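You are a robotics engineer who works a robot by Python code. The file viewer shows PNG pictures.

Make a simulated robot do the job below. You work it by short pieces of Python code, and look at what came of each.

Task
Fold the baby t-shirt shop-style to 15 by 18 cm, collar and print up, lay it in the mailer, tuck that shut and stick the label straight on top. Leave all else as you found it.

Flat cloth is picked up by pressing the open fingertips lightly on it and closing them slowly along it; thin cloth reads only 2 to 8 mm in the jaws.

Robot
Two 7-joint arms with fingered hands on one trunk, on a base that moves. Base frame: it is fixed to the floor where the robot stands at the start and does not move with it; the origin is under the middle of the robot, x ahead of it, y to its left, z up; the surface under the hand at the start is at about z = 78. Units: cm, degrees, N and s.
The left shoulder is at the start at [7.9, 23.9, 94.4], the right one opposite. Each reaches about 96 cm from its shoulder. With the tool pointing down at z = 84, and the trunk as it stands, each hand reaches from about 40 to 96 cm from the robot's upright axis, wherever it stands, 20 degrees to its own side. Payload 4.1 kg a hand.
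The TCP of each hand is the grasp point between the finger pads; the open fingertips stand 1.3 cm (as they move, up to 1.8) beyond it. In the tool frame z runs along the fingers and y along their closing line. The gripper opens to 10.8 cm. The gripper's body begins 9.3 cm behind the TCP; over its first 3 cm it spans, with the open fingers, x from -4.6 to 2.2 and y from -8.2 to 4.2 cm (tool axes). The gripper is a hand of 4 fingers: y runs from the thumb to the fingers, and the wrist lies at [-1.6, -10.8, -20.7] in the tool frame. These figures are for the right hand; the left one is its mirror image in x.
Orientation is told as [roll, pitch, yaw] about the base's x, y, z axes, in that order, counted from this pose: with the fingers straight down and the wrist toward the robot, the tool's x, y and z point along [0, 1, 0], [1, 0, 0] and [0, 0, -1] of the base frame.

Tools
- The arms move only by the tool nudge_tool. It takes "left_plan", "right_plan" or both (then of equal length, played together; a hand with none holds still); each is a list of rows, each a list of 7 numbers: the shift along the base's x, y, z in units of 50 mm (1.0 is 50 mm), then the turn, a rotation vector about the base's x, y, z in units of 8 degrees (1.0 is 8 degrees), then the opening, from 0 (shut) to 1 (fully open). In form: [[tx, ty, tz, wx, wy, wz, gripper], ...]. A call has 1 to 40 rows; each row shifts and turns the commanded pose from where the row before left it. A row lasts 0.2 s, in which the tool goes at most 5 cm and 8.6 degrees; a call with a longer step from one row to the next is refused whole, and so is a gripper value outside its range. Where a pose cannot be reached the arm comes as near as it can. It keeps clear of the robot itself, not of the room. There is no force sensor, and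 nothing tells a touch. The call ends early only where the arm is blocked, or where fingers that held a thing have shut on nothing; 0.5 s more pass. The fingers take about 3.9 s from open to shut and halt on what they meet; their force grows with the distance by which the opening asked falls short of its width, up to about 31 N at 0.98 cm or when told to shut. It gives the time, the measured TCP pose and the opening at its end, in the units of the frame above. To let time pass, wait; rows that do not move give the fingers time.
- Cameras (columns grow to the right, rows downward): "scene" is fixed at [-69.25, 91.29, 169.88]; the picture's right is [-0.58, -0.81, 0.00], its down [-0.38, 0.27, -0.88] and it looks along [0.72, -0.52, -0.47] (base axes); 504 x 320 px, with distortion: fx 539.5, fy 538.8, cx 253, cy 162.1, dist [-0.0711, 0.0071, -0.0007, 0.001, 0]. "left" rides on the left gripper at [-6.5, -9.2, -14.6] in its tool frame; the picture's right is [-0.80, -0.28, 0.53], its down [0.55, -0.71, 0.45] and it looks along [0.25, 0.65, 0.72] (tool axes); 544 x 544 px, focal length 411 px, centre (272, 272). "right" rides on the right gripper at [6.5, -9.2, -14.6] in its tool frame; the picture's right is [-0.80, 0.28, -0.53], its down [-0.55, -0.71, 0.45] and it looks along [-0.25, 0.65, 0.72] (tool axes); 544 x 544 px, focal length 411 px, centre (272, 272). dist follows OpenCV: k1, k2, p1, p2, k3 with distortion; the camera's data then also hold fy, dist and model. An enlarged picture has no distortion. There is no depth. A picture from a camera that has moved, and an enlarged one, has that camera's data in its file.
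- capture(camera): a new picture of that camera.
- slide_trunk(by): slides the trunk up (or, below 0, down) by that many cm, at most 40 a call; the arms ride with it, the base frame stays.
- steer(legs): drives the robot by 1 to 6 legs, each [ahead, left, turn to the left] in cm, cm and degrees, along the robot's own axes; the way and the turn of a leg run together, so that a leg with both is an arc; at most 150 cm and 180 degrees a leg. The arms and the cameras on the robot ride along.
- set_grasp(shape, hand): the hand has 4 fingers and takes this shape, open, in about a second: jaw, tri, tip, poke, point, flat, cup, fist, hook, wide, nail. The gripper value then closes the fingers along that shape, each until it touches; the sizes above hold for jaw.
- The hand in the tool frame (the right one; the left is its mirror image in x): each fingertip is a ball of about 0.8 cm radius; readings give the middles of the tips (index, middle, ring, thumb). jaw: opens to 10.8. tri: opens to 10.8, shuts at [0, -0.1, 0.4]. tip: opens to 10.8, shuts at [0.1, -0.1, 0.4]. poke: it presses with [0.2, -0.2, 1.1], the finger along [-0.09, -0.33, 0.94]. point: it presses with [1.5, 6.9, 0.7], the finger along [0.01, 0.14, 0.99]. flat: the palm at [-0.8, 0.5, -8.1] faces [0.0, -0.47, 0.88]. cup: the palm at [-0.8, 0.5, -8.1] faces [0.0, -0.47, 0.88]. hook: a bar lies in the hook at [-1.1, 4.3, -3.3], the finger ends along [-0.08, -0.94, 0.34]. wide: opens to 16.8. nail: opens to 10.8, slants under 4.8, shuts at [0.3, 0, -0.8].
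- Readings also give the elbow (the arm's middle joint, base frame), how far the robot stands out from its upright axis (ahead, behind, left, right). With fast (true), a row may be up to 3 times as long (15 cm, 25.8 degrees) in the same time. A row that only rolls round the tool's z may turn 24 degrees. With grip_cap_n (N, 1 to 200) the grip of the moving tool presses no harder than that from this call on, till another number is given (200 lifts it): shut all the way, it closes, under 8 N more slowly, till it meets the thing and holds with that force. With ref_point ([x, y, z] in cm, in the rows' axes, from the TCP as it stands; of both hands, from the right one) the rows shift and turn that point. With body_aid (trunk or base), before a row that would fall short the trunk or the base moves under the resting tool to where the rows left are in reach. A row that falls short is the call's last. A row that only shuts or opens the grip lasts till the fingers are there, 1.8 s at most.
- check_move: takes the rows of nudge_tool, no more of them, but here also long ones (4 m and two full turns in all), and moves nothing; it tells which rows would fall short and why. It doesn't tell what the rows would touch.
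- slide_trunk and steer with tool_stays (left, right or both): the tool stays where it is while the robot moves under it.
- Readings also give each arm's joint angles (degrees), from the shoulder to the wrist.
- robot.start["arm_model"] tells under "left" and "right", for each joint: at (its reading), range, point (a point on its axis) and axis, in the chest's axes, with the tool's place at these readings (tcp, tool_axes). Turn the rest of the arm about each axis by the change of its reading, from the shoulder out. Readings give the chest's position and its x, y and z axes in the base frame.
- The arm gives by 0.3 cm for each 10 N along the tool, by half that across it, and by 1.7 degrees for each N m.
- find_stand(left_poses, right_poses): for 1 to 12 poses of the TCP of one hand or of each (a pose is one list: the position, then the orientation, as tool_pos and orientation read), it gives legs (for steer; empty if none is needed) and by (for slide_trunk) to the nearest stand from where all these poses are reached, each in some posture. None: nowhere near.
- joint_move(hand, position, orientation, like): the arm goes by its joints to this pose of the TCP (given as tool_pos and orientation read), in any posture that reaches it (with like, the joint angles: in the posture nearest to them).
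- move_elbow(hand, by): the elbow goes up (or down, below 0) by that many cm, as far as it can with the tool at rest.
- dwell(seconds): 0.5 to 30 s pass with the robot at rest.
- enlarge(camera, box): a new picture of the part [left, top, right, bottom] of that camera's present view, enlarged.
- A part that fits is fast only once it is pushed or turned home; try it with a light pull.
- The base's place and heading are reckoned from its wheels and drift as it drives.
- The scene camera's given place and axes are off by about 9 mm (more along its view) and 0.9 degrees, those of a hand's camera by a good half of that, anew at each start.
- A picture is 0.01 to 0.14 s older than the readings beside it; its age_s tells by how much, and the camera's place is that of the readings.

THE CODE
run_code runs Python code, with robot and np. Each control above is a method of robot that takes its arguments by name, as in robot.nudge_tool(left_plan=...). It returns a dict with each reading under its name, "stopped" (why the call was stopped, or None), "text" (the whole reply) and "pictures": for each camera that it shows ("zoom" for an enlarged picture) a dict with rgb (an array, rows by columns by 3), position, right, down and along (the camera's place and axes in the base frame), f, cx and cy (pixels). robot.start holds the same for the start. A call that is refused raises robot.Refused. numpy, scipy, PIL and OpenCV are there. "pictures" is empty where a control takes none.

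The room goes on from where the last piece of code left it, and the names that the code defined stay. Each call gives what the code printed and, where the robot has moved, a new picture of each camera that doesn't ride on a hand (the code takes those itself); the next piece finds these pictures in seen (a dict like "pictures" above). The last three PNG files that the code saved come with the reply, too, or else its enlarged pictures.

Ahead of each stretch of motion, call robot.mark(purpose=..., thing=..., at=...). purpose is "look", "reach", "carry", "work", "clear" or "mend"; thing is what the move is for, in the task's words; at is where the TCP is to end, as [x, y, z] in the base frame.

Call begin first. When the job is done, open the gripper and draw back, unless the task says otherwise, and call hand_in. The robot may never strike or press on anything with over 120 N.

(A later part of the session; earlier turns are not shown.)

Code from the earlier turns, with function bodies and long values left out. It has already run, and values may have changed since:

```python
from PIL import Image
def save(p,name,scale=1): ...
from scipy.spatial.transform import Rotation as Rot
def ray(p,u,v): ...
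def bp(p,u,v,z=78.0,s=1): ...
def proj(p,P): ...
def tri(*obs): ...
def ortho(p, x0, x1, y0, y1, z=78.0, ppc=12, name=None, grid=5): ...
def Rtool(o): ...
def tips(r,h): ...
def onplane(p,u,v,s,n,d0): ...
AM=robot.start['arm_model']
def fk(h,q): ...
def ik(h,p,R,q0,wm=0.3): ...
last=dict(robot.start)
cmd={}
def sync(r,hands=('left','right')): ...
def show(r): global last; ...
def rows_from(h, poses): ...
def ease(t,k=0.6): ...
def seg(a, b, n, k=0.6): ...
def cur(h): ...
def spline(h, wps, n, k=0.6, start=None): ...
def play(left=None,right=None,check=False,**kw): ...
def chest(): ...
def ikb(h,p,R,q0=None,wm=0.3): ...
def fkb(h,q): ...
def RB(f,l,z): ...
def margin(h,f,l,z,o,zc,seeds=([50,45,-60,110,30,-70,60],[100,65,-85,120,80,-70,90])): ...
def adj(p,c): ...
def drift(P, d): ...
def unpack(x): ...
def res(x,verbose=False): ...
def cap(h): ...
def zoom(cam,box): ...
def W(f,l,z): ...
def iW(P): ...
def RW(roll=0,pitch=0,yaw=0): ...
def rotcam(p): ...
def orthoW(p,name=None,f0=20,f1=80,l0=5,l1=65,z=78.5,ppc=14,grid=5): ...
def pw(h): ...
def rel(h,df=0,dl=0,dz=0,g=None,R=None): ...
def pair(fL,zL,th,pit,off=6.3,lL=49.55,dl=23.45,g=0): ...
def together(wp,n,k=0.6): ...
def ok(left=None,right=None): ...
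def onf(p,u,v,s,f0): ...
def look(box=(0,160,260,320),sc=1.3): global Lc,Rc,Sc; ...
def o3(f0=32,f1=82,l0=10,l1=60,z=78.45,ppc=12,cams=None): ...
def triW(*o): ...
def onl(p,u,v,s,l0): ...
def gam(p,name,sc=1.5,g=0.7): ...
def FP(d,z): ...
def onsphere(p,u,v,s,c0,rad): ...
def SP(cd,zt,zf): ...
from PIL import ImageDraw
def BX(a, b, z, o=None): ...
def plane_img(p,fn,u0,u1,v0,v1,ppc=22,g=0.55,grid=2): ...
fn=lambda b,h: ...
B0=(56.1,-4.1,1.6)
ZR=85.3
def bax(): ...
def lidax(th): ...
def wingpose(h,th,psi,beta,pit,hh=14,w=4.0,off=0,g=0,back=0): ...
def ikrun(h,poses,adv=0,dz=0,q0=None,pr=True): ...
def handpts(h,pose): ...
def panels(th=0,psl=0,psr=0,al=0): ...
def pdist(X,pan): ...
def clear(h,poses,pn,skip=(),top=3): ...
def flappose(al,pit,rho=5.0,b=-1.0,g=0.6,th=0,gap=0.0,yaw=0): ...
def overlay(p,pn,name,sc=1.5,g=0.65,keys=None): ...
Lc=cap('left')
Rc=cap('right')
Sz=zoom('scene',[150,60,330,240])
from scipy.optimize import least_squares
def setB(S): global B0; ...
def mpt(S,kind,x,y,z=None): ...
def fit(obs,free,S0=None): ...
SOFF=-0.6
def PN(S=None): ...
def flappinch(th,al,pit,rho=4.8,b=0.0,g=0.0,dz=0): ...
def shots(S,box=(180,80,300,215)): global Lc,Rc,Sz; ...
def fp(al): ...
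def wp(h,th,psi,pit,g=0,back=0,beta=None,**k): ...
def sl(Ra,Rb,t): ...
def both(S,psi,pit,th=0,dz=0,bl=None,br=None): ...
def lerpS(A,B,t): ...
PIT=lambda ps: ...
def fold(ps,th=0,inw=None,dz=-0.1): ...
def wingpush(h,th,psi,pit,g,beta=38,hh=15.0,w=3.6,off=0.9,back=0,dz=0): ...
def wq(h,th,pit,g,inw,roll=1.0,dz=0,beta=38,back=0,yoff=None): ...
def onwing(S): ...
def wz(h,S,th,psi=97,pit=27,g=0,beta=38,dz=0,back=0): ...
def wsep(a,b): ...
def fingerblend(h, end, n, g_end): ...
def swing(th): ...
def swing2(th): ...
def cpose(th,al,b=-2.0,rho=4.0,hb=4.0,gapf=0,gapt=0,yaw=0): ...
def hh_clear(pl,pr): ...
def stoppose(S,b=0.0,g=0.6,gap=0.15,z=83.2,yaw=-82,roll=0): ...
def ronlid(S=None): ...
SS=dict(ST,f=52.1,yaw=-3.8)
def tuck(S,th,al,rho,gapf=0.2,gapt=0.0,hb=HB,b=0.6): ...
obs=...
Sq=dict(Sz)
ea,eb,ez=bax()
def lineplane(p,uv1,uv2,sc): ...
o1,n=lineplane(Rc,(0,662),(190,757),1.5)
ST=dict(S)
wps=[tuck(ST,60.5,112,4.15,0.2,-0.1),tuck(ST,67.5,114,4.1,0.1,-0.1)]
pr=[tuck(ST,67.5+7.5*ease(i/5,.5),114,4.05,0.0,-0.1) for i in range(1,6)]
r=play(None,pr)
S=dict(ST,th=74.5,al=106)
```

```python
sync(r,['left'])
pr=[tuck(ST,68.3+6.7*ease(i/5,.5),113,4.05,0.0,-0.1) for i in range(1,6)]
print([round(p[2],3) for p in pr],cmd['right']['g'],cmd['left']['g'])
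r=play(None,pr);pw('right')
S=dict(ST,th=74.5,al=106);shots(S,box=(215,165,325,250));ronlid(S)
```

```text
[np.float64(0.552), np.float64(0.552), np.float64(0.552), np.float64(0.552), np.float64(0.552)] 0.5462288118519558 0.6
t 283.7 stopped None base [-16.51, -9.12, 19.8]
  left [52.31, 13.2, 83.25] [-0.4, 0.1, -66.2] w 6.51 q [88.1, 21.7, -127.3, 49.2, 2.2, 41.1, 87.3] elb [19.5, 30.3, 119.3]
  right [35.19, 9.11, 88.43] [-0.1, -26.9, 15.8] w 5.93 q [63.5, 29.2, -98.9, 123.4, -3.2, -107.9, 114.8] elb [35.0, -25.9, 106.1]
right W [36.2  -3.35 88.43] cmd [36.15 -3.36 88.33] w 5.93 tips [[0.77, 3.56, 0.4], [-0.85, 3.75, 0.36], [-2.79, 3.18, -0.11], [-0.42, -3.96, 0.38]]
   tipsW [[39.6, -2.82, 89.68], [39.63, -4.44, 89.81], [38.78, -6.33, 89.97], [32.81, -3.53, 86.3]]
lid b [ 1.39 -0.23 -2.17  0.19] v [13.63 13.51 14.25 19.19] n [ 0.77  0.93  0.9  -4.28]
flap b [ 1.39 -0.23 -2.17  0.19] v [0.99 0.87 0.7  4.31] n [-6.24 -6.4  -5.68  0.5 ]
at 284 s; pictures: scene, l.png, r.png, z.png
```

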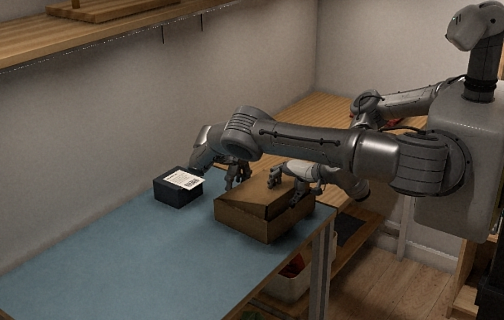

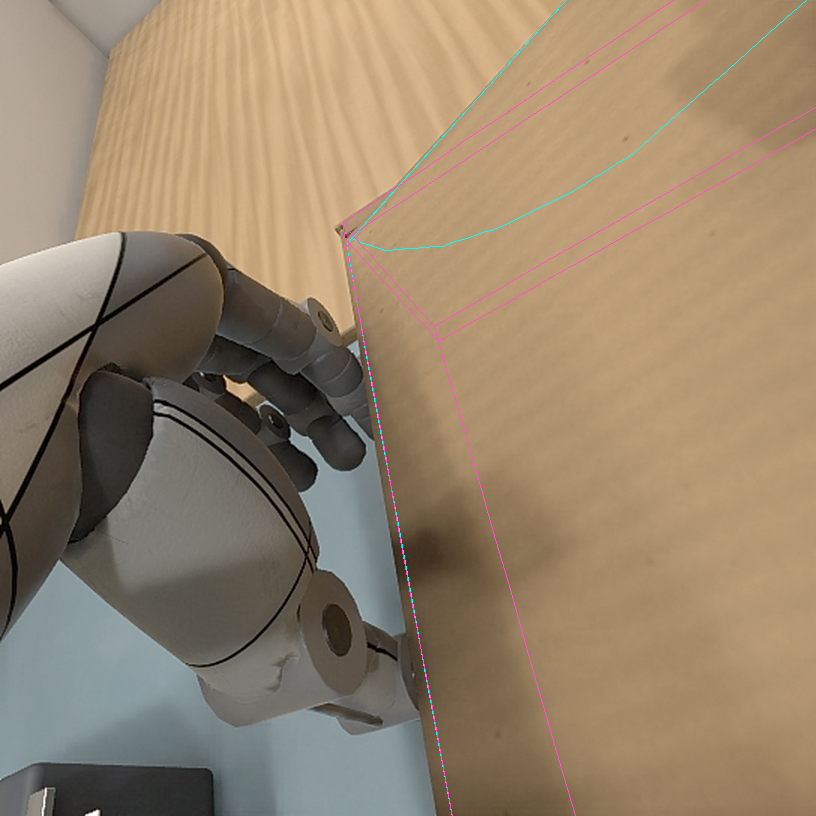

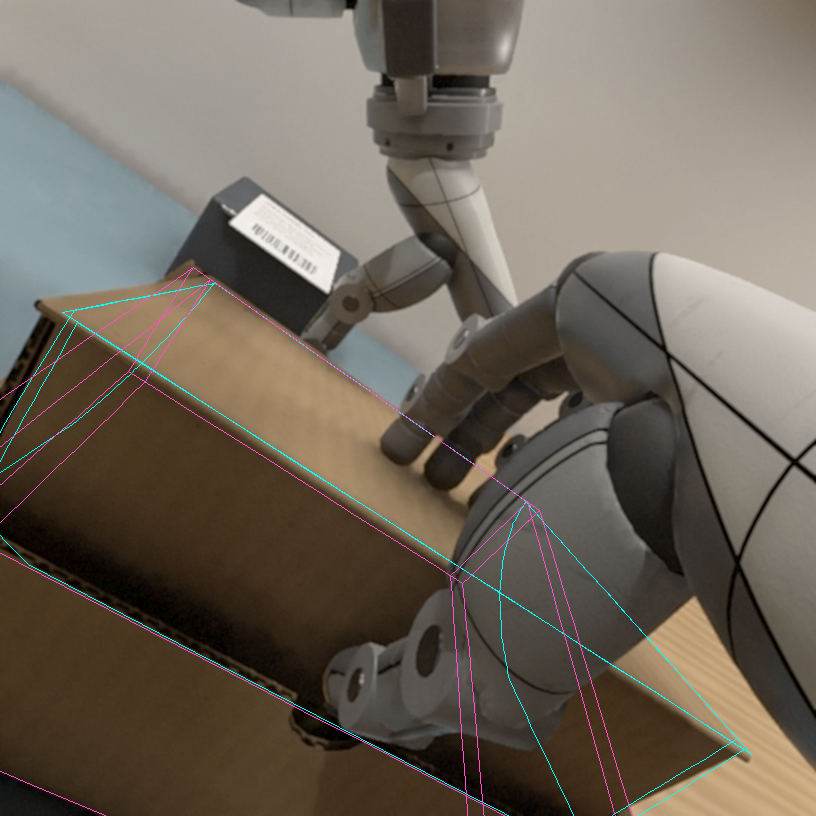

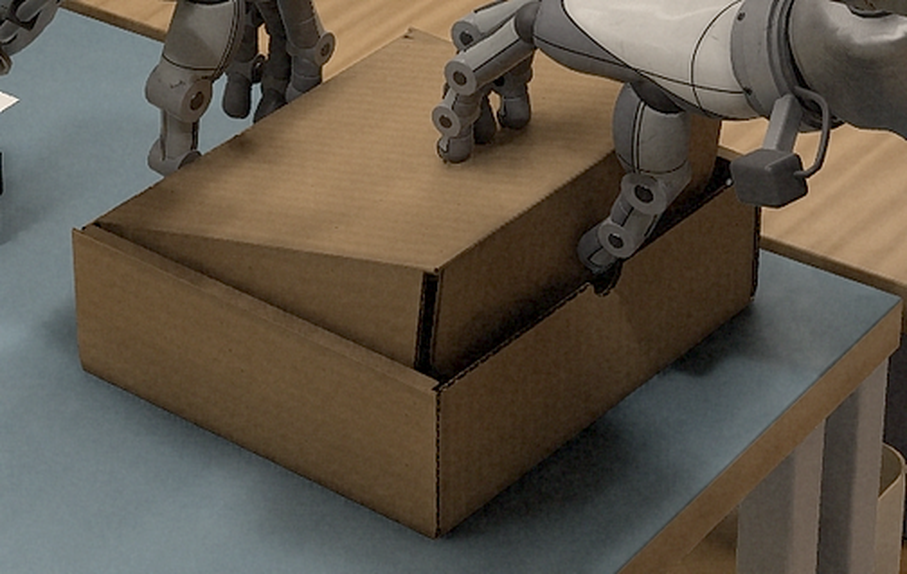

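```python
setB(ST);ea,eb,ez=bax()
def ft(th,h,Ta,Tz,n=0.9,b=0.6):
    uh,uw,_=lidax(th);F=BX(0,b,ZR)+h*uh-n*uw;T=BX(Ta,b,Tz)
    d=F-T;L=np.linalg.norm(d);pit=-np.degrees(np.arctan2(d@ez,d@ea));R=RW(0,pit,B0[2])
    return ((T+F)/2-0.35*R[:,2],R,(L-1.6)/10.8)
pr=[ft(75.5,13.6,-19.9,86.45),ft(76,13.6,-20.5,86.6),ft(76.5,13.6,-21.1,86.8)]
for i in range(1,10):
    t=ease(i/9,.5);pr.append(ft(76.5+14.5*t,13.6-0.4*t,-21.1-0.6*min(1,3*t),86.9))
print([round(p[2],2) for p in pr],ok(None,pr));hh_clear([cur('left')]*20,pr)
robot.mark(purpose='work',thing='lid of the mailer: press it home',at=[float(x) for x in pr[-1][0]])
r=play(None,pr);pw('right')
S=dict(ST,th=90,al=90);shots(S,box=(210,165,325,250));ronlid(S)
```

```text
[np.float64(0.56), np.float64(0.6), np.float64(0.64), np.float64(0.64), np.float64(0.64), np.float64(0.65), np.float64(0.64), np.float64(0.64), np.float64(0.63), np.float64(0.64), np.float64(0.64), np.float64(0.64)] True
hands (5.9, 11, 'cam', 'body')
t 286.8 stopped None base [-16.51, -9.12, 19.8]
  left [52.28, 13.14, 83.28] [-0.3, 0.2, -66.1] w 6.55 q [88.2, 21.8, -127.3, 49.6, 2.1, 40.7, 87.4] elb [19.5, 30.4, 119.4]
  right [34.22, 8.85, 87.01] [0.1, 5.8, 15.7] w 6.9 q [63.8, 33.2, -80.4, 122.8, 35.5, -96.3, 104.7] elb [35.9, -27.9, 108.1]
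right W [35.19 -3.26 87.01] cmd [35.06 -3.29 86.78] w 6.9 tips [[0.92, 4.16, 0.4], [-0.96, 4.21, 0.37], [-2.73, 4.26, 0.04], [-0.37, -4.25, 0.35]]
   tipsW [[39.35, -2.64, 86.19], [39.27, -4.52, 86.21], [39.22, -6.29, 86.53], [30.92, -3.33, 87.09]]
lid b [ 1.55 -0.33 -2.1   0.26] v [13.19 13.13 13.05 21.55] n [0.89 0.91 1.23 1.79]
flap b [ 1.55 -0.33 -2.1   0.26] v [-0.89 -0.91 -1.23 -1.79] n [-6.71 -6.77 -6.85  1.65]
at 287 s; pictures: scene, l.png, r.png, z.png
```

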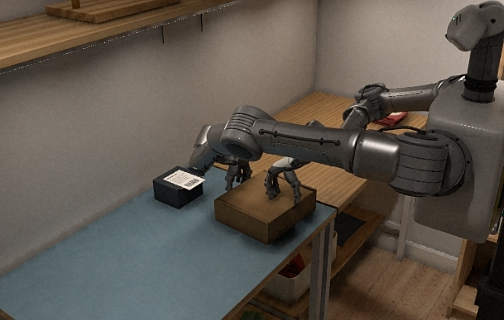

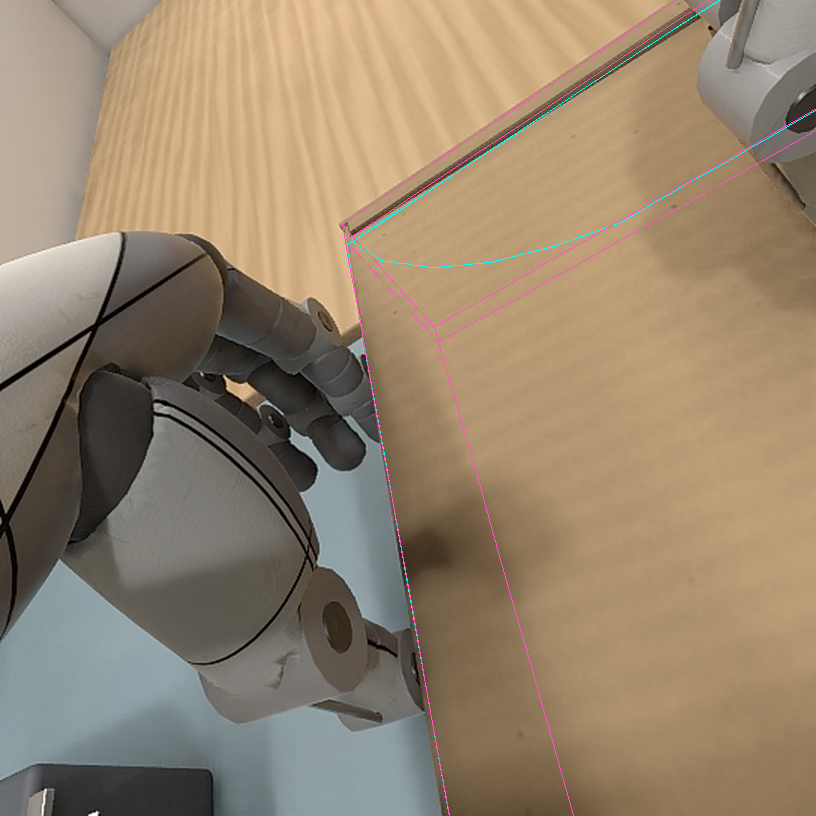

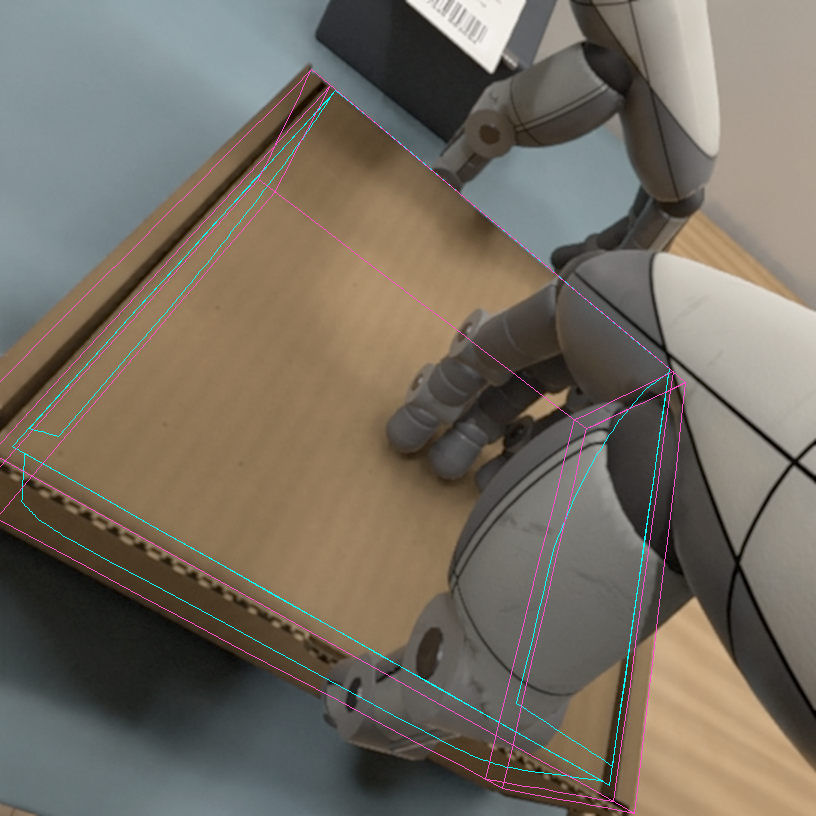

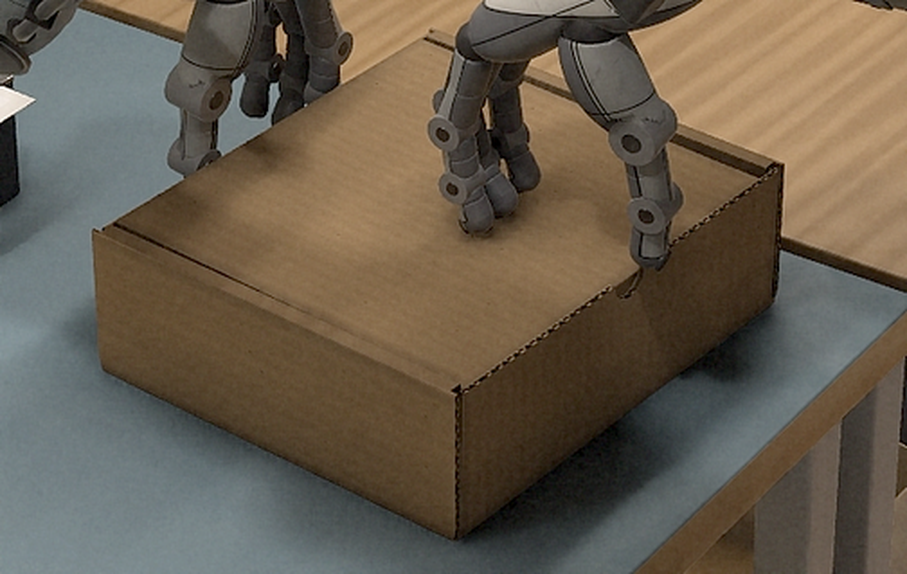

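```python
ST.update(th=90,al=90,psl=88,psr=88);setB(ST)
P,R,g=cur('left')
def campose(h,P,R):
    s=1 if h=='right' else -1
    M=np.diag([s,1,1.])
    r_=np.array([-0.80,0.28,-0.53]) if h=='right' else np.array([-0.80,-0.28,0.53]);d_=np.array([-0.55,-0.71,0.45]) if h=='right' else np.array([0.55,-0.71,0.45]);a_=np.array([-0.25*s,0.65,0.72])
    return dict(position=P+R@np.array([6.5*s,-9.2,-14.6]),right=R@r_,down=R@d_,along=R@a_,f=411,cx=272,cy=272)
Lw=(W(55,19,96),RW(0,0,-48),0.45)
print(proj(campose('left',*Lw[:2]),[W(63.2,3,85.3),W(74.4,3,85.3),W(64,3,92),W(47,-4,85.4),W(37,-4,85.4)]).round(0))
pl=spline('left',[(P+0.9*ea+1.5*ez,R,g),(P+1.5*ea+2*eb+7*ez,sl(R,Lw[1],0.1),g),Lw],14,0.7)
Pr,Rr,gr=cur('right')
Rw=(W(42,-2,95),RW(0,-18,-2),0.7)
pr=spline('right',[(Pr+2.5*ez,Rr,gr),Rw],14,0.7)
print(ok(pl,pr));hh_clear(pl,pr);clear('left',pl[2:],PN());clear('right',pr[2:],PN())
robot.mark(purpose='clear',thing='closed mailer',at=[float(x) for x in Rw[0]])
r=play(pl,pr)
robot.mark(purpose='reach',thing='label',at=[float(x) for x in W(64.6,3,86)])
r=robot.set_grasp(shape='tri',hand='right');show(r);cmd['right']['g']=1.0;pw('left');pw('right')
shots(ST,box=(205,165,325,250))
```

```text
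[[323. 198.]
 [231. 203.]
 [276. 148.]
 [556. 101.]
 [784.  65.]]
True
hands (6.3, 0, 'cam', 'body')
left [((np.float64(2.02), 0, 'th'), 'back'), ((np.float64(2.02), 0, 'th'), 'lid'), ((np.float64(5.83), 0, 'th'), 'wingL')]
right [((np.float64(2.21), 0, 'mid'), 'lid'), ((np.float64(3.46), 0, 'th'), 'front'), ((np.float64(3.61), 0, 'th'), 'flap')]
t 290.9 stopped None base [-16.51, -9.12, 19.8]
  left [45.31, 36.47, 95.97] [0.0, -0.3, -28.2] w 4.91 q [102.7, 55.3, -135.1, 80.6, -1.5, 21.3, 109.2] elb [6.7, 44.8, 133.8]
  right [40.25, 12.36, 94.95] [0.0, -17.9, 17.9] w 7.53 q [70.5, 33.2, -85.6, 121.5, 16.3, -97.9, 105.6] elb [36.99, -26.1, 112.1]
t 291.8 stopped None base [-16.51, -9.12, 19.8]
  left [45.31, 36.49, 95.98] [0.0, -0.3, -28.2] w 4.91 q [102.6, 55.3, -135.1, 80.6, -1.5, 21.3, 109.2] elb [6.7, 44.8, 133.8]
  right [40.26, 12.36, 94.95] [0.0, -17.9, 17.9] w 10.41 q [70.5, 33.2, -85.6, 121.5, 16.3, -97.9, 105.6] elb [36.99, -26.1, 112.1]
left W [54.99 18.98 95.98] cmd [55. 19. 96.] w 4.91 tips [[-0.93, 3.2, 0.36], [0.97, 3.07, 0.38], [2.79, 3.27, -0.02], [0.28, -3.2, 0.27]]
   tipsW [[56.44, 15.98, 95.64], [57.77, 17.35, 95.62], [59.25, 18.42, 96.02], [53.06, 21.55, 95.69]]
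right W [42.07 -2.01 94.95] cmd [42. -2. 95.] w 10.41 tips [[1.07, 6.09, 0.44], [-0.96, 6.05, 0.37], [-2.75, -0.79, -5.59], [-0.7, -6.09, 0.2]]
   tipsW [[48.03, -1.14, 96.4], [47.9, -3.16, 96.46], [39.51, -4.67, 100.03], [36.31, -2.52, 92.89]]
at 292 s; pictures: scene, l.png, r.png, z.png
```

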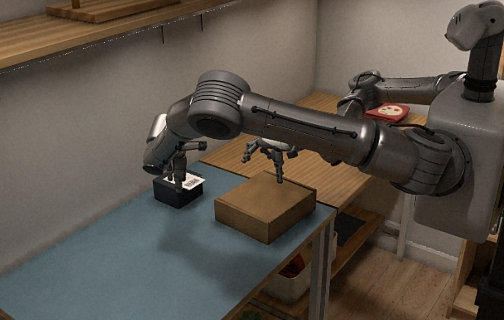

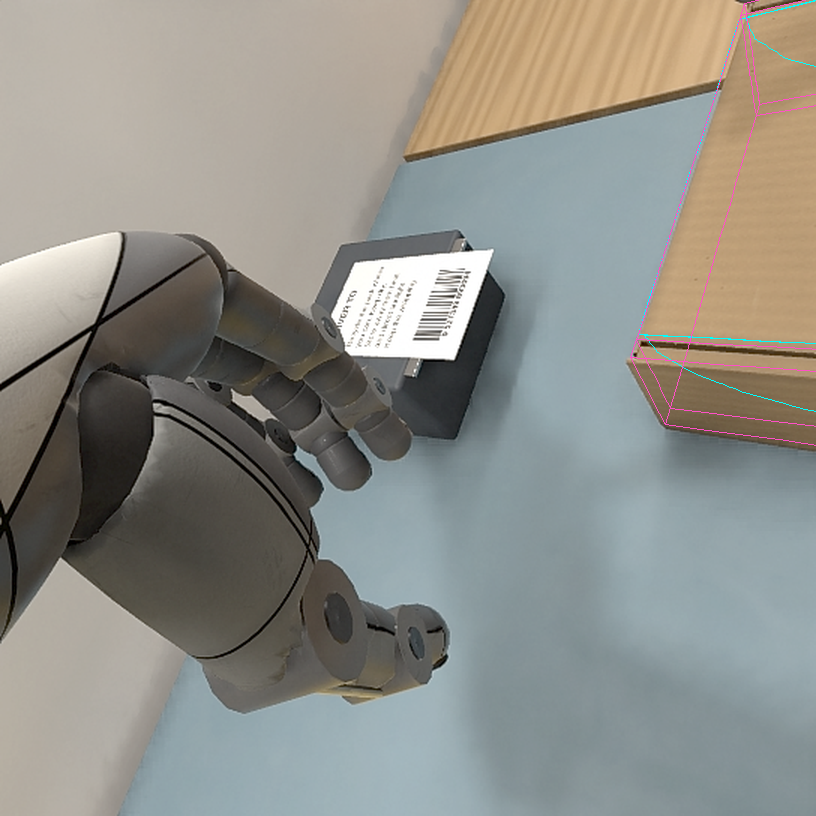

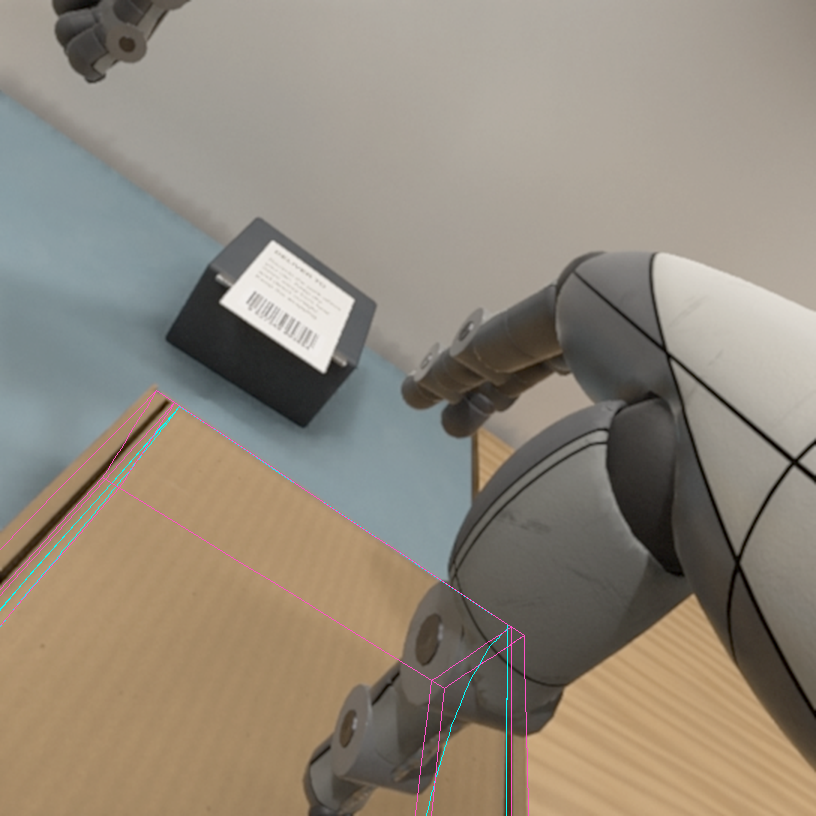

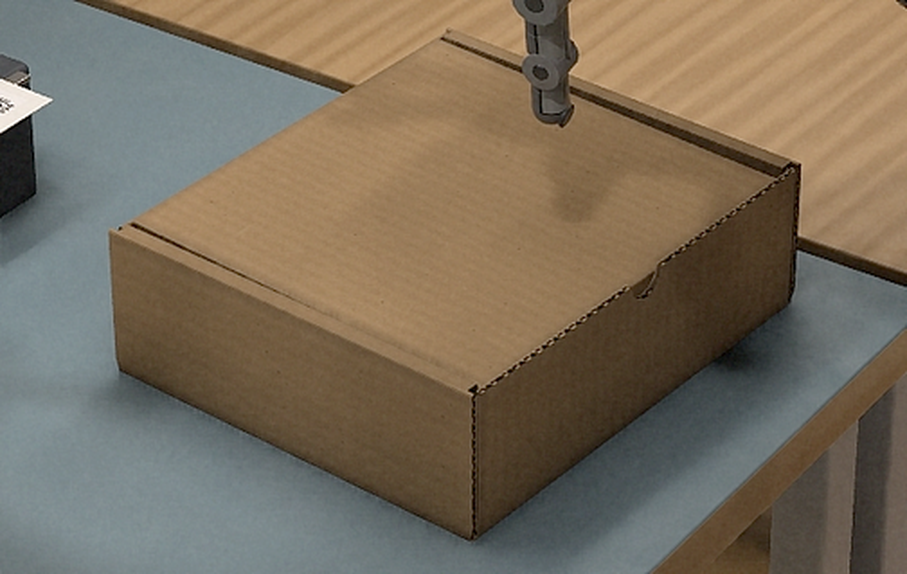

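```python
A_=zoom('left',[210,140,350,280]);B_=zoom('right',[120,140,260,280]);gam(A_,'a.png',1.5,1.2);gam(B_,'b.png',1.5,1)
for n,a,b in(('FL',(456,360),(220,300)),('FR',(493,250),(326,373)),('BR',(353,263),(354,299)),('boxBL',(627,363),(155,385))):
    print(n,triW((Lc,*a,1.5),(Rc,*b,1.5)))
```

```text
FL (array([62.8 ,  7.15, 85.61]), [0.04, 0.04])
FR (array([63.06, -0.72, 85.33]), [0.02, 0.02])
BR (array([74.44, -0.67, 85.55]), [0.04, 0.04])
boxBL (array([53.37,  7.01, 85.38]), [0.06, 0.06])
at 292 s; pictures: a.png, b.png
```

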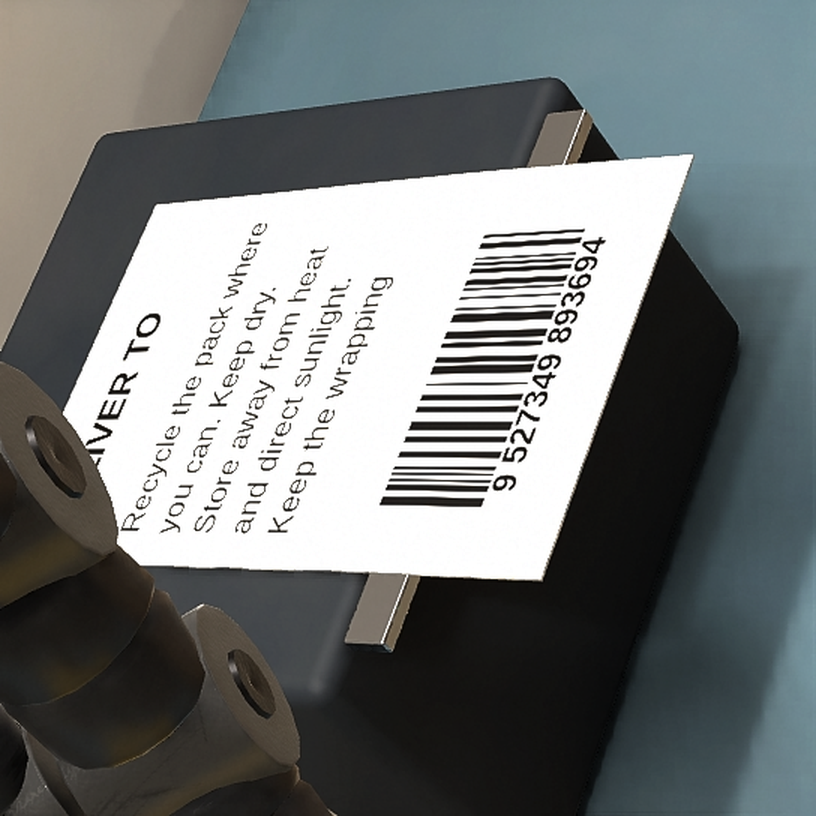

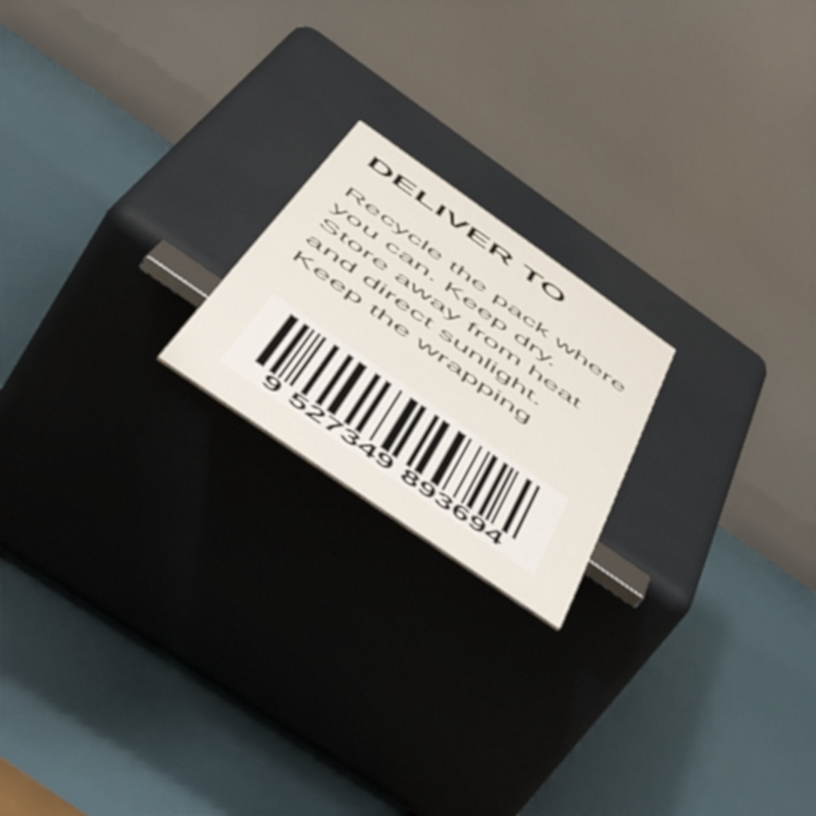

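```python
for n,a,b in(('FL',(542,580),(158,357)),('FR',(693,155),(560,628)),('BR',(156,204),(676,350)),('barL',(383,644),(145,256)),('barR',(585,111),(641,594))):
    print(n,triW((A_,*a,1.5),(B_,*b,1.5)))
def PND():
    pn=PN();pn['disp']=(W(0,0,85.3),W(1,0,0),W(0,1,0),np.array([(65.4,-2.7),(77,-2.7),(77,8.9),(65.4,8.9)]))
    pn['dispf']=(W(66.2,0,0),W(0,1,0),W(0,0,1),np.array([(-2.7,78.),(8.9,78),(8.9,85.3),(-2.7,85.3)]))
    pn['label']=(W(0,0,85.38),W(1,0,0),W(0,1,0),np.array([(63.0,-.75),(74.4,-.75),(74.4,6.95),(63.0,6.95)]));return pn
LP=-48;RL=RW(0,LP,-0.9);LY=3.1
def bythumb(f,z,g,l=LY,R=None):
    R=RL if R is None else R
    return (W(f,l,z)-R@np.array([-0.7*g,-(0.85+5.25*g),0.28]),R,g)
Gpre=bythumb(61.2,84.0,0.28)
pr=spline('right',[(W(53,1.0,94.0),sl(cur('right')[1],RL,0.6),0.6),(Gpre[0]+W(-2.0,0,3.0),RL,0.33),Gpre],20,0.7)
# the fingers need about 3 s to come from fully open
for i in range(20):pr[i]=(pr[i][0],pr[i][1],max(0.28,1-0.052*(i+1)))
clear('right',pr,PND(),top=5);print(ok(None,pr));hh_clear([cur('left')]*20,pr)
Gin=bythumb(64.1,84.15,0.28);Gc=bythumb(64.2,85.3,0.0)
clear('right',[Gin],PND(),top=5);clear('right',[Gc],PND(),top=5);print(iW(Gpre[0]),iW(Gin[0]),iW(Gc[0]))
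```

```text
FL (array([63.01,  7.04, 85.42]), [0.01, 0.01])
FR (array([62.89, -0.57, 85.46]), [0.0, 0.0])
BR (array([74.25, -0.71, 85.54]), [0.03, 0.03])
barL (array([65.48,  8.19, 85.39]), [0.01, 0.01])
barR (array([65.24, -1.69, 85.51]), [0.0, 0.0])
right [((np.float64(0.57), 19, 'th3'), 'back'), ((np.float64(0.57), 19, 'th3'), 'lid'), ((np.float64(1.06), 19, 'idx'), 'label'), ((np.float64(1.37), 19, 'idx'), 'disp'), ((np.float64(1.61), 19, 'body'), 'wingL')]
True
hands (8.7, 15, 'idx2', 'body')
right [((np.float64(-0.37), 0, 'th'), 'label'), ((np.float64(0.8), 0, 'th'), 'disp'), ((np.float64(0.97), 0, 'wrist'), 'lid'), ((np.float64(1.16), 0, 'th'), 'dispf'), ((np.float64(1.39), 0, 'body'), 'back')]
right [((np.float64(-0.86), 0, 'th'), 'label'), ((np.float64(0.23), 0, 'idx'), 'disp'), ((np.float64(0.47), 0, 'idx'), 'dispf'), ((np.float64(1.02), 0, 'wrist'), 'lid'), ((np.float64(1.54), 0, 'body'), 'back')]
[62.55  3.27 85.91] [65.45  3.27 86.06] [64.56  3.09 86.12]
at 292 s; pictures: scene
```

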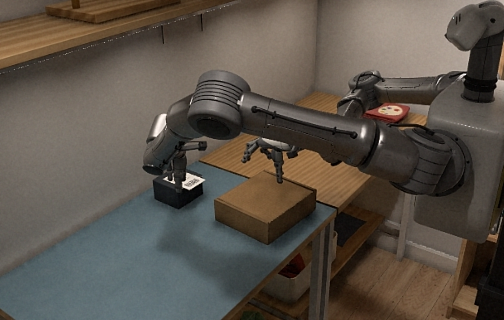

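```python
def axes(h,q):
    m=AM[h];R=np.eye(3);ax=[]
    for i in range(7):
        a=np.array(m['axis'][i]);a=a/np.linalg.norm(a);ax.append(R@a);R=R@Rot.from_rotvec(a*np.radians(q[i]-m['at'][i])).as_matrix()
    c,A=chest();return np.array(ax)@A.T
Z=zoom('scene',[110,50,290,200]);Zq=dict(Z);Zq['position']=Z['position']-W(0,SOFF,0)
Z2=zoom('scene',[290,50,440,190]);Zq2=dict(Z2);Zq2['position']=Z2['position']-W(0,SOFF,0)
for h,p,nm in(('left',Zq,'a.png'),('right',Zq2,'b.png')):
    q=np.array(last[h+'_joint angles']);_,_,pts=fkb(h,q);ax=axes(h,q);print(h,'a6',iW(ax[5]).round(2),'a5',iW(ax[4]).round(2),'a7',iW(ax[6]).round(2),'wrist',iW(pts[5]).round(1),'elbow',iW(pts[3]).round(1))
    im=Image.fromarray(np.clip((p['rgb']/255.)**.6*255,0,255).astype(np.uint8));im=im.resize((im.width*2,im.height*2),Image.LANCZOS);d=ImageDraw.Draw(im)
    for k,c in((5,(255,0,0)),(6,(0,255,0)),(4,(0,200,255))):
        for t in range(-12,13,2):
            x,y=(proj(p,pts[5]+t*ax[k])[0]+.5)*2;d.ellipse([x-2,y-2,x+2,y+2],fill=c)
            if t%4==0:d.text((x+3,y),str(t),fill=c)
    im.save(nm)
```

```text
left a6 [-0.26  0.78 -0.57] a5 [-0.7   0.26  0.67] a7 [-0.41  0.45  0.8 ] wrist [ 48.5  28.  116.8] elbow [ 21.8  39.8 133.7]
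right a6 [0.56 0.25 0.79] a5 [-0.23  0.96 -0.14] a7 [ 0.82 -0.03 -0.57] wrist [ 25.1  -3.2 111.5] elbow [ 26.2 -37.2 112. ]
at 292 s; pictures: a.png, b.png
```

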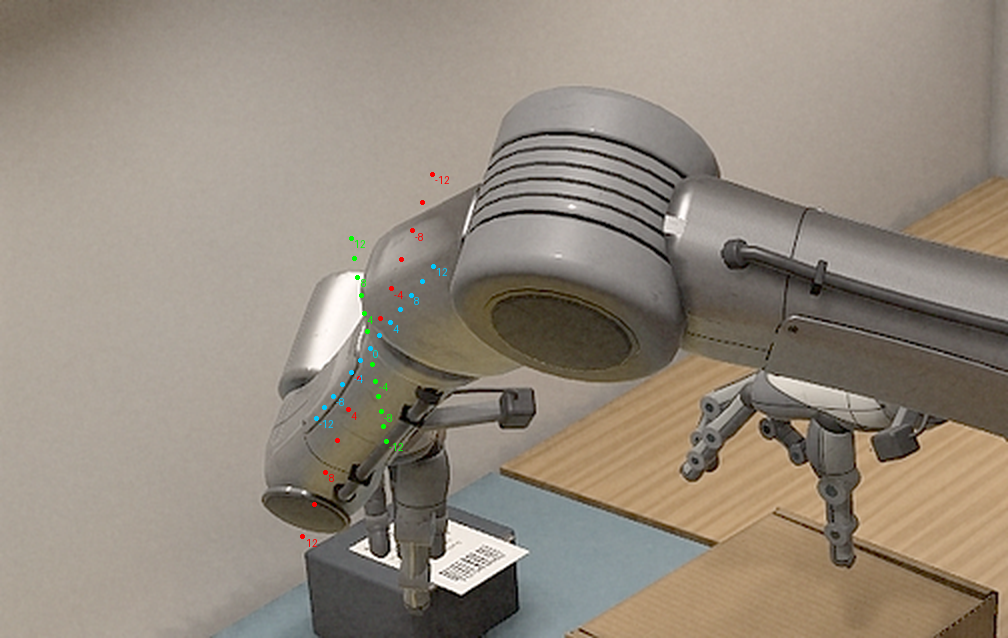

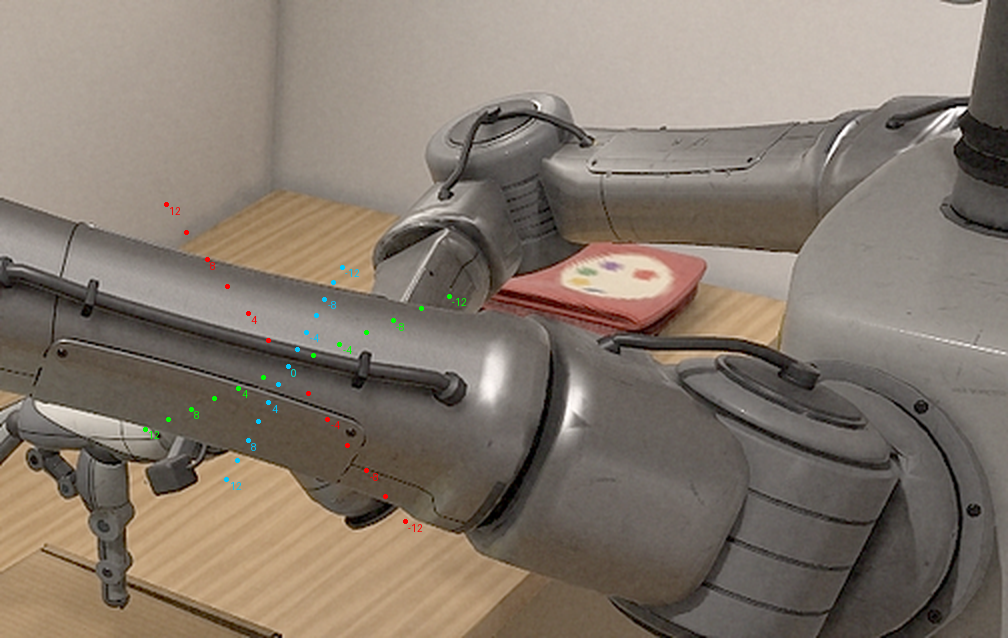

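```python
def ike(h,P,R,q0,ez_,sh=np.zeros(3)):
    c,A=chest();p=A.T@(np.array(P)-sh-c);Rt=A.T@R;rg=np.array(AM[h]['range'])
    def f(q):
        pp,RR,pts=fk(h,q);return np.r_[pp-p,Rot.from_matrix(RR@Rt.T).as_rotvec()*30,0.1*((c+A@pts[3])[2]+sh[2]-ez_)]
    s=least_squares(f,np.clip(q0,rg[:,0]+1,rg[:,1]-1),bounds=(rg[:,0],rg[:,1]));q=s.x
    return q,np.linalg.norm(s.fun[:6]),np.min(np.minimum(q-rg[:,0],rg[:,1]-q))
def link(h,q,sh=np.zeros(3)):
    _,_,pts=fkb(h,q);a6=axes(h,q)[5]*(1 if h=='left' else -1);c=pts[5]+10.5*a6+sh
    return iW(c),c[2]-3.3*np.sqrt(1-a6[2]**2),iW(pts[3]+sh),iW(pts[5]+sh)
for h,yaws,seeds in(('right',(0,20,35),([50,15,-55,60,-40,-60,70],[50,15,-55,60,140,60,-110])),('left',(0,-20,-45),([50,15,-55,60,-40,-60,70],[50,15,-55,60,140,60,-110],[80,20,-120,60,-100,60,110]))):
    for yaw in yaws:
        R=RW(0,-48,yaw);P=W(64.6,3.2,86.1)
        for si,q0 in enumerate(seeds):
            for e in(92,100,110):
                q,er,m=ike(h,P,R,np.array(q0,float),e);c,low,el_,wr=link(h,q)
                if er<0.2:print(h,yaw,si,q.round(0),'m%.0f'%m,'elb',el_.round(0),'wr',wr.round(0),'disc',c.round(0),'low %.1f'%low)
```

```text
right 0 0 [ 39. -14. -11.  45. -93. -28.  95.] m9 elb [ 13. -14.  92.] wr [42.  2. 92.] disc [41.  1. 81.] low 81.1
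right 0 0 [ 58.   9. -78.  51. -35. -57. 114.] m32 elb [ 22. -24. 100.] wr [42.  2. 92.] disc [41. -3. 82.] low 81.0
right 0 0 [  77.   11. -117.   57.   -6.  -66.  137.] m30 elb [ 27. -23. 110.] wr [42.  2. 92.] disc [41. -6. 85.] low 82.3
right 0 1 [  39.   -7.  -16.   68.  129.   36. -124.] m16 elb [ 14. -18.  92.] wr [42.  2. 92.] disc [ 43.  -4. 101.] low 98.8
right 0 1 [ 56.  10. -55.  66. 147.  57. -94.] m17 elb [ 22. -25. 100.] wr [42.  2. 92.] disc [ 43.   1. 102.] low 102.0
right 0 1 [ 71.  12. -83.  62. 164.  65. -74.] m0 elb [ 27. -24. 108.] wr [42.  2. 92.] disc [ 43.   5. 102.] low 101.0
right 20 0 [ 39.   1. -27.  51. -76. -11.  97.] m24 elb [ 15. -23.  92.] wr [44. -6. 92.] disc [43. -8. 82.] low 81.0
right 20 0 [ 55.  17. -73.  53. -54. -31. 124.] m40 elb [ 22. -30. 100.] wr [44. -6. 92.] disc [ 45. -12.  83.] low 81.4
right 20 0 [  74.   20. -112.   56.  -35.  -46.  148.] m24 elb [ 27. -29. 110.] wr [44. -6. 92.] disc [ 46. -15.  86.] low 83.6
right 20 1 [  42.    8.  -26.   67.  164.   19. -138.] m0 elb [ 17. -27.  94.] wr [44. -6. 92.] disc [ 47. -13.  99.] low 96.4
right 20 1 [ 53.  18. -53.  69. 153.  32. -99.] m11 elb [ 22. -31. 100.] wr [44. -6. 92.] disc [ 45.  -7. 102.] low 101.6
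right 20 1 [ 71.  21. -87.  69. 156.  45. -66.] m8 elb [ 27. -30. 110.] wr [44. -6. 92.] disc [ 43.  -2. 101.] low 100.0
right 35 0 [ 40.  -5.  -3.  46. -85.  19.  84.] m18 elb [ 15. -20.  92.] wr [ 47. -11.  92.] disc [ 46. -11.  81.] low 81.0
right 35 0 [ 42.   5. -33.  52. -28.   2.  56.] m28 elb [ 17. -25.  93.] wr [ 47. -11.  92.] disc [43. -7. 83.] low 81.4
right 35 1 [  54.   21.  -50.   62.  164.    7. -110.] m0 elb [ 22. -33. 101.] wr [ 47. -11.  92.] disc [ 50. -14. 102.] low 100.4
right 35 1 [  54.   21.  -51.   62.  164.    8. -110.] m0 elb [ 23. -33. 101.] wr [ 47. -11.  92.] disc [ 50. -13. 102.] low 100.6
right 35 1 [ 70.  25. -88.  68. 138.  29. -51.] m26 elb [ 27. -32. 110.] wr [ 47. -11.  92.] disc [ 44.  -5. 100.] low 98.0
left 0 0 [ 38.  13. -43.  62. -55. -39.  95.] m36 elb [15. 24. 92.] wr [42.  5. 92.] disc [41.  6. 81.] low 81.1
left 0 0 [ 53.  25. -76.  65. -38. -54. 115.] m48 elb [ 21.  30. 100.] wr [42.  5. 92.] disc [41.  9. 82.] low 81.0
left 0 0 [  71.   27. -110.   69.  -20.  -64.  136.] m36 elb [ 26.  28. 110.] wr [42.  5. 92.] disc [41. 12. 85.] low 82.3
left 0 1 [  37.   13.  -27.   79.  146.   40. -120.] m18 elb [15. 26. 92.] wr [42.  5. 92.] disc [ 43.  10. 101.] low 99.3
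left 0 1 [ 51.  25. -55.  79. 152.  54. -94.] m12 elb [ 21.  30. 100.] wr [42.  5. 92.] disc [ 43.   6. 102.] low 102.0
left 0 1 [ 69.  28. -86.  77. 163.  64. -70.] m1 elb [ 26.  29. 110.] wr [42.  5. 92.] disc [ 43.   1. 102.] low 100.6
left 0 2 [ 38.  13. -43.  62. -55. -39.  95.] m36 elb [15. 24. 92.] wr [42.  5. 92.] disc [41.  6. 81.] low 81.1
left 0 2 [ 53.  25. -76.  65. -38. -54. 115.] m48 elb [ 21.  30. 100.] wr [42.  5. 92.] disc [41.  9. 82.] low 81.0
left 0 2 [  71.   27. -110.   69.  -20.  -64.  136.] m36 elb [ 26.  28. 110.] wr [42.  5. 92.] disc [41. 12. 85.] low 82.3
left -20 0 [ 36.  17. -33.  60. -68.  -8. 102.] m40 elb [14. 28. 92.] wr [44. 12. 92.] disc [44. 15. 82.] low 80.9
left -20 0 [ 49.  31. -66.  61. -64. -24. 132.] m40 elb [ 20.  34. 100.] wr [44. 12. 92.] disc [46. 19. 84.] low 81.9
left -20 0 [  68.   34. -104.   63.  -50.  -41.  153.] m19 elb [ 25.  33. 110.] wr [44. 12. 92.] disc [47. 21. 87.] low 84.2
left -20 1 [  43.   28.  -40.   76.  164.   20. -116.] m0 elb [18. 33. 97.] wr [44. 12. 92.] disc [ 46.  16. 101.] low 99.7
left -20 1 [  47.   31.  -49.   77.  158.   24. -102.] m6 elb [ 19.  34. 100.] wr [44. 12. 92.] disc [ 45.  14. 102.] low 101.4
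left -20 1 [ 66.  36. -84.  79. 149.  40. -64.] m15 elb [ 25.  34. 110.] wr [44. 12. 92.] disc [ 43.   8. 101.] low 99.8
left -20 2 [ 36.  17. -33.  60. -68.  -8. 102.] m40 elb [14. 28. 92.] wr [44. 12. 92.] disc [44. 15. 82.] low 80.9
left -20 2 [ 49.  31. -66.  61. -64. -24. 132.] m40 elb [ 20.  34. 100.] wr [44. 12. 92.] disc [46. 19. 84.] low 81.9
left -20 2 [  68.   34. -104.   63.  -50.  -41.  153.] m19 elb [ 25.  33. 110.] wr [44. 12. 92.] disc [47. 21. 87.] low 84.2
left -45 0 [ 41.   4.  10.  43. -89.  44.  84.] m27 elb [17. 21. 93.] wr [50. 20. 92.] disc [48. 20. 82.] low 81.0
left -45 0 [ 49.  31. -62.  63.  34.  13.  26.] m54 elb [ 19.  34. 100.] wr [50. 20. 92.] disc [43. 14. 87.] low 84.3
left -45 0 [ 66.  37. -93.  70.  92.  26.  -7.] m54 elb [ 24.  35. 110.] wr [50. 20. 92.] disc [42. 13. 93.] low 89.9
left -45 1 [ 38.   4.   5.  68.  70. -44. -62.] m27 elb [15. 21. 92.] wr [50. 20. 92.] disc [ 47.  16. 101.] low 99.6
left -45 1 [ 47.  30. -42.  68. 121. -13. -69.] m43 elb [ 19.  34. 100.] wr [50. 20. 92.] disc [ 48.  17. 102.] low 100.4
left -45 1 [  54.   34.  -54.   60.  164.  -15. -102.] m0 elb [ 22.  35. 104.] wr [50. 20. 92.] disc [ 52.  21. 102.] low 101.5
left -45 2 [ 41.   4.  10.  43. -89.  44.  84.] m27 elb [17. 21. 93.] wr [50. 20. 92.] disc [48. 20. 82.] low 81.0
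left -45 2 [ 49.  31. -62.  63.  34.  13.  26.] m54 elb [ 19.  34. 100.] wr [50. 20. 92.] disc [43. 14. 87.] low 84.3
left -45 2 [ 66.  37. -93.  70.  92.  26.  -7.] m54 elb [ 24.  35. 110.] wr [50. 20. 92.] disc [42. 13. 93.] low 89.9
at 292 s; pictures: none, as the robot has not moved
```

```python
GAM=25
def RLab(pit,yaw=-0.9,gam=GAM):
    R=RW(0,pit,yaw)
    for sg in(1,-1):
        Q=R@Rot.from_euler('y',sg*gam,degrees=True).as_matrix()
        if (Q@np.array([0,0,-1.]))@(R[:,0])>0:return Q
RL=RLab(-48);LY=3.4
def bythumb(f,z,g,l=LY,R=None):
    R=RL if R is None else R
    return (W(f,l,z)-R@np.array([0.7*g,-(0.85+5.25*g),0.28]),R,g)
_hp=handpts
def handpts(h,pose):
    X,r_,nm=_hp(h,pose);k=[i for i,n in enumerate(nm) if not(n.startswith('ring') and TRI[h])];return X[k],r_[k],[nm[i] for i in k]
TRI={'left':True,'right':True}
Gpre=bythumb(61.0,83.75,0.28);Gin=bythumb(63.95,83.75,0.28);Gc=bythumb(64.05,85.4,0.0)
for G_ in(Gpre,Gin,Gc):
    clear('left',[G_],PND(),top=5);X,r_,nm=handpts('left',G_);print('   ',iW(G_[0]).round(2),[iW(X[i]).round(2).tolist() for i in(0,12,24)],[nm[i] for i in(0,12,24)])
for e in(92,100,110):
    q,er,m=ike('left',Gpre[0],RL,np.array([50,25,-60,60,-60,-25,120.]),e);c,low,el_,wr=link('left',q);print(q.round(0),'e%.2f m%.0f'%(er,m),'elb',el_.round(0),'wr',wr.round(0),'disc',c.round(0),'low %.1f'%low)
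Gup=(Gpre[0]+W(-1.5,3.0,6.5),RL,0.35)
pl=seg(cur('left'),Gup,16,0.6)
print(max(np.degrees(Rot.from_matrix(b[1]@a[1].T).magnitude()) for a,b in zip(pl,pl[1:])))
print(robot.check_move(left_plan=rows_from('left',pl+[Gpre,Gin,Gc]))['text'][:600]);hh_clear(pl+[Gpre],[cur('right')]*20)
```

```text
left [((np.float64(0.12), 0, 'th3'), 'back'), ((np.float64(0.12), 0, 'th3'), 'side12'), ((np.float64(0.59), 0, 'mid'), 'label'), ((np.float64(0.74), 0, 'th3'), 'side11'), ((np.float64(0.91), 0, 'th3'), 'lid')]
    [62.3   3.32 85.7 ] [[63.82, 2.31, 87.43], [64.44, 4.02, 86.89], [61.0, 3.33, 83.76]] ['idx', 'mid', 'th']
left [((np.float64(0.05), 0, 'th'), 'label'), ((np.float64(0.66), 0, 'body'), 'back'), ((np.float64(0.66), 0, 'body'), 'side12'), ((np.float64(0.67), 0, 'mid'), 'disp'), ((np.float64(1.07), 0, 'mid'), 'dispf')]
    [65.25  3.32 85.7 ] [[66.77, 2.31, 87.43], [67.39, 4.02, 86.89], [63.95, 3.33, 83.76]] ['idx', 'mid', 'th']
left [((np.float64(-0.85), 0, 'th'), 'label'), ((np.float64(0.05), 0, 'mid'), 'disp'), ((np.float64(0.24), 0, 'mid'), 'dispf'), ((np.float64(1.18), 0, 'body'), 'side12'), ((np.float64(1.29), 0, 'body'), 'back')]
    [64.43  3.51 86.2 ] [[64.94, 2.52, 86.81], [65.56, 4.23, 86.27], [64.06, 3.3, 85.45]] ['idx', 'mid', 'th']
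[ 34.  21. -33.  62. -99.  -7. 152.] e0.00 m20 elb [13. 31. 92.] wr [42. 14. 90.] disc [44. 21. 82.] low 80.1
[ 48.  33. -69.  63. -72. -28. 157.] e0.00 m15 elb [ 19.  35. 100.] wr [42. 14. 90.] disc [44. 22. 83.] low 80.5
[  67.   36. -106.   65.  -54.  -46.  172.] e0.02 m0 elb [ 24.  34. 109.] wr [42. 14. 90.] disc [45. 23. 85.] low 82.4
5.097798189469054
every row is in reach
left fingertips at the last pose, as now bent (base frame): [[61.8, 24.9, 88.6], [61.7, 26.6, 88.0], [61.5, 28.5, 87.9], [57.6, 24.7, 83.5]]
hands (6.2, 16, 'cam', 'idx')
at 292 s; pictures: scene
```

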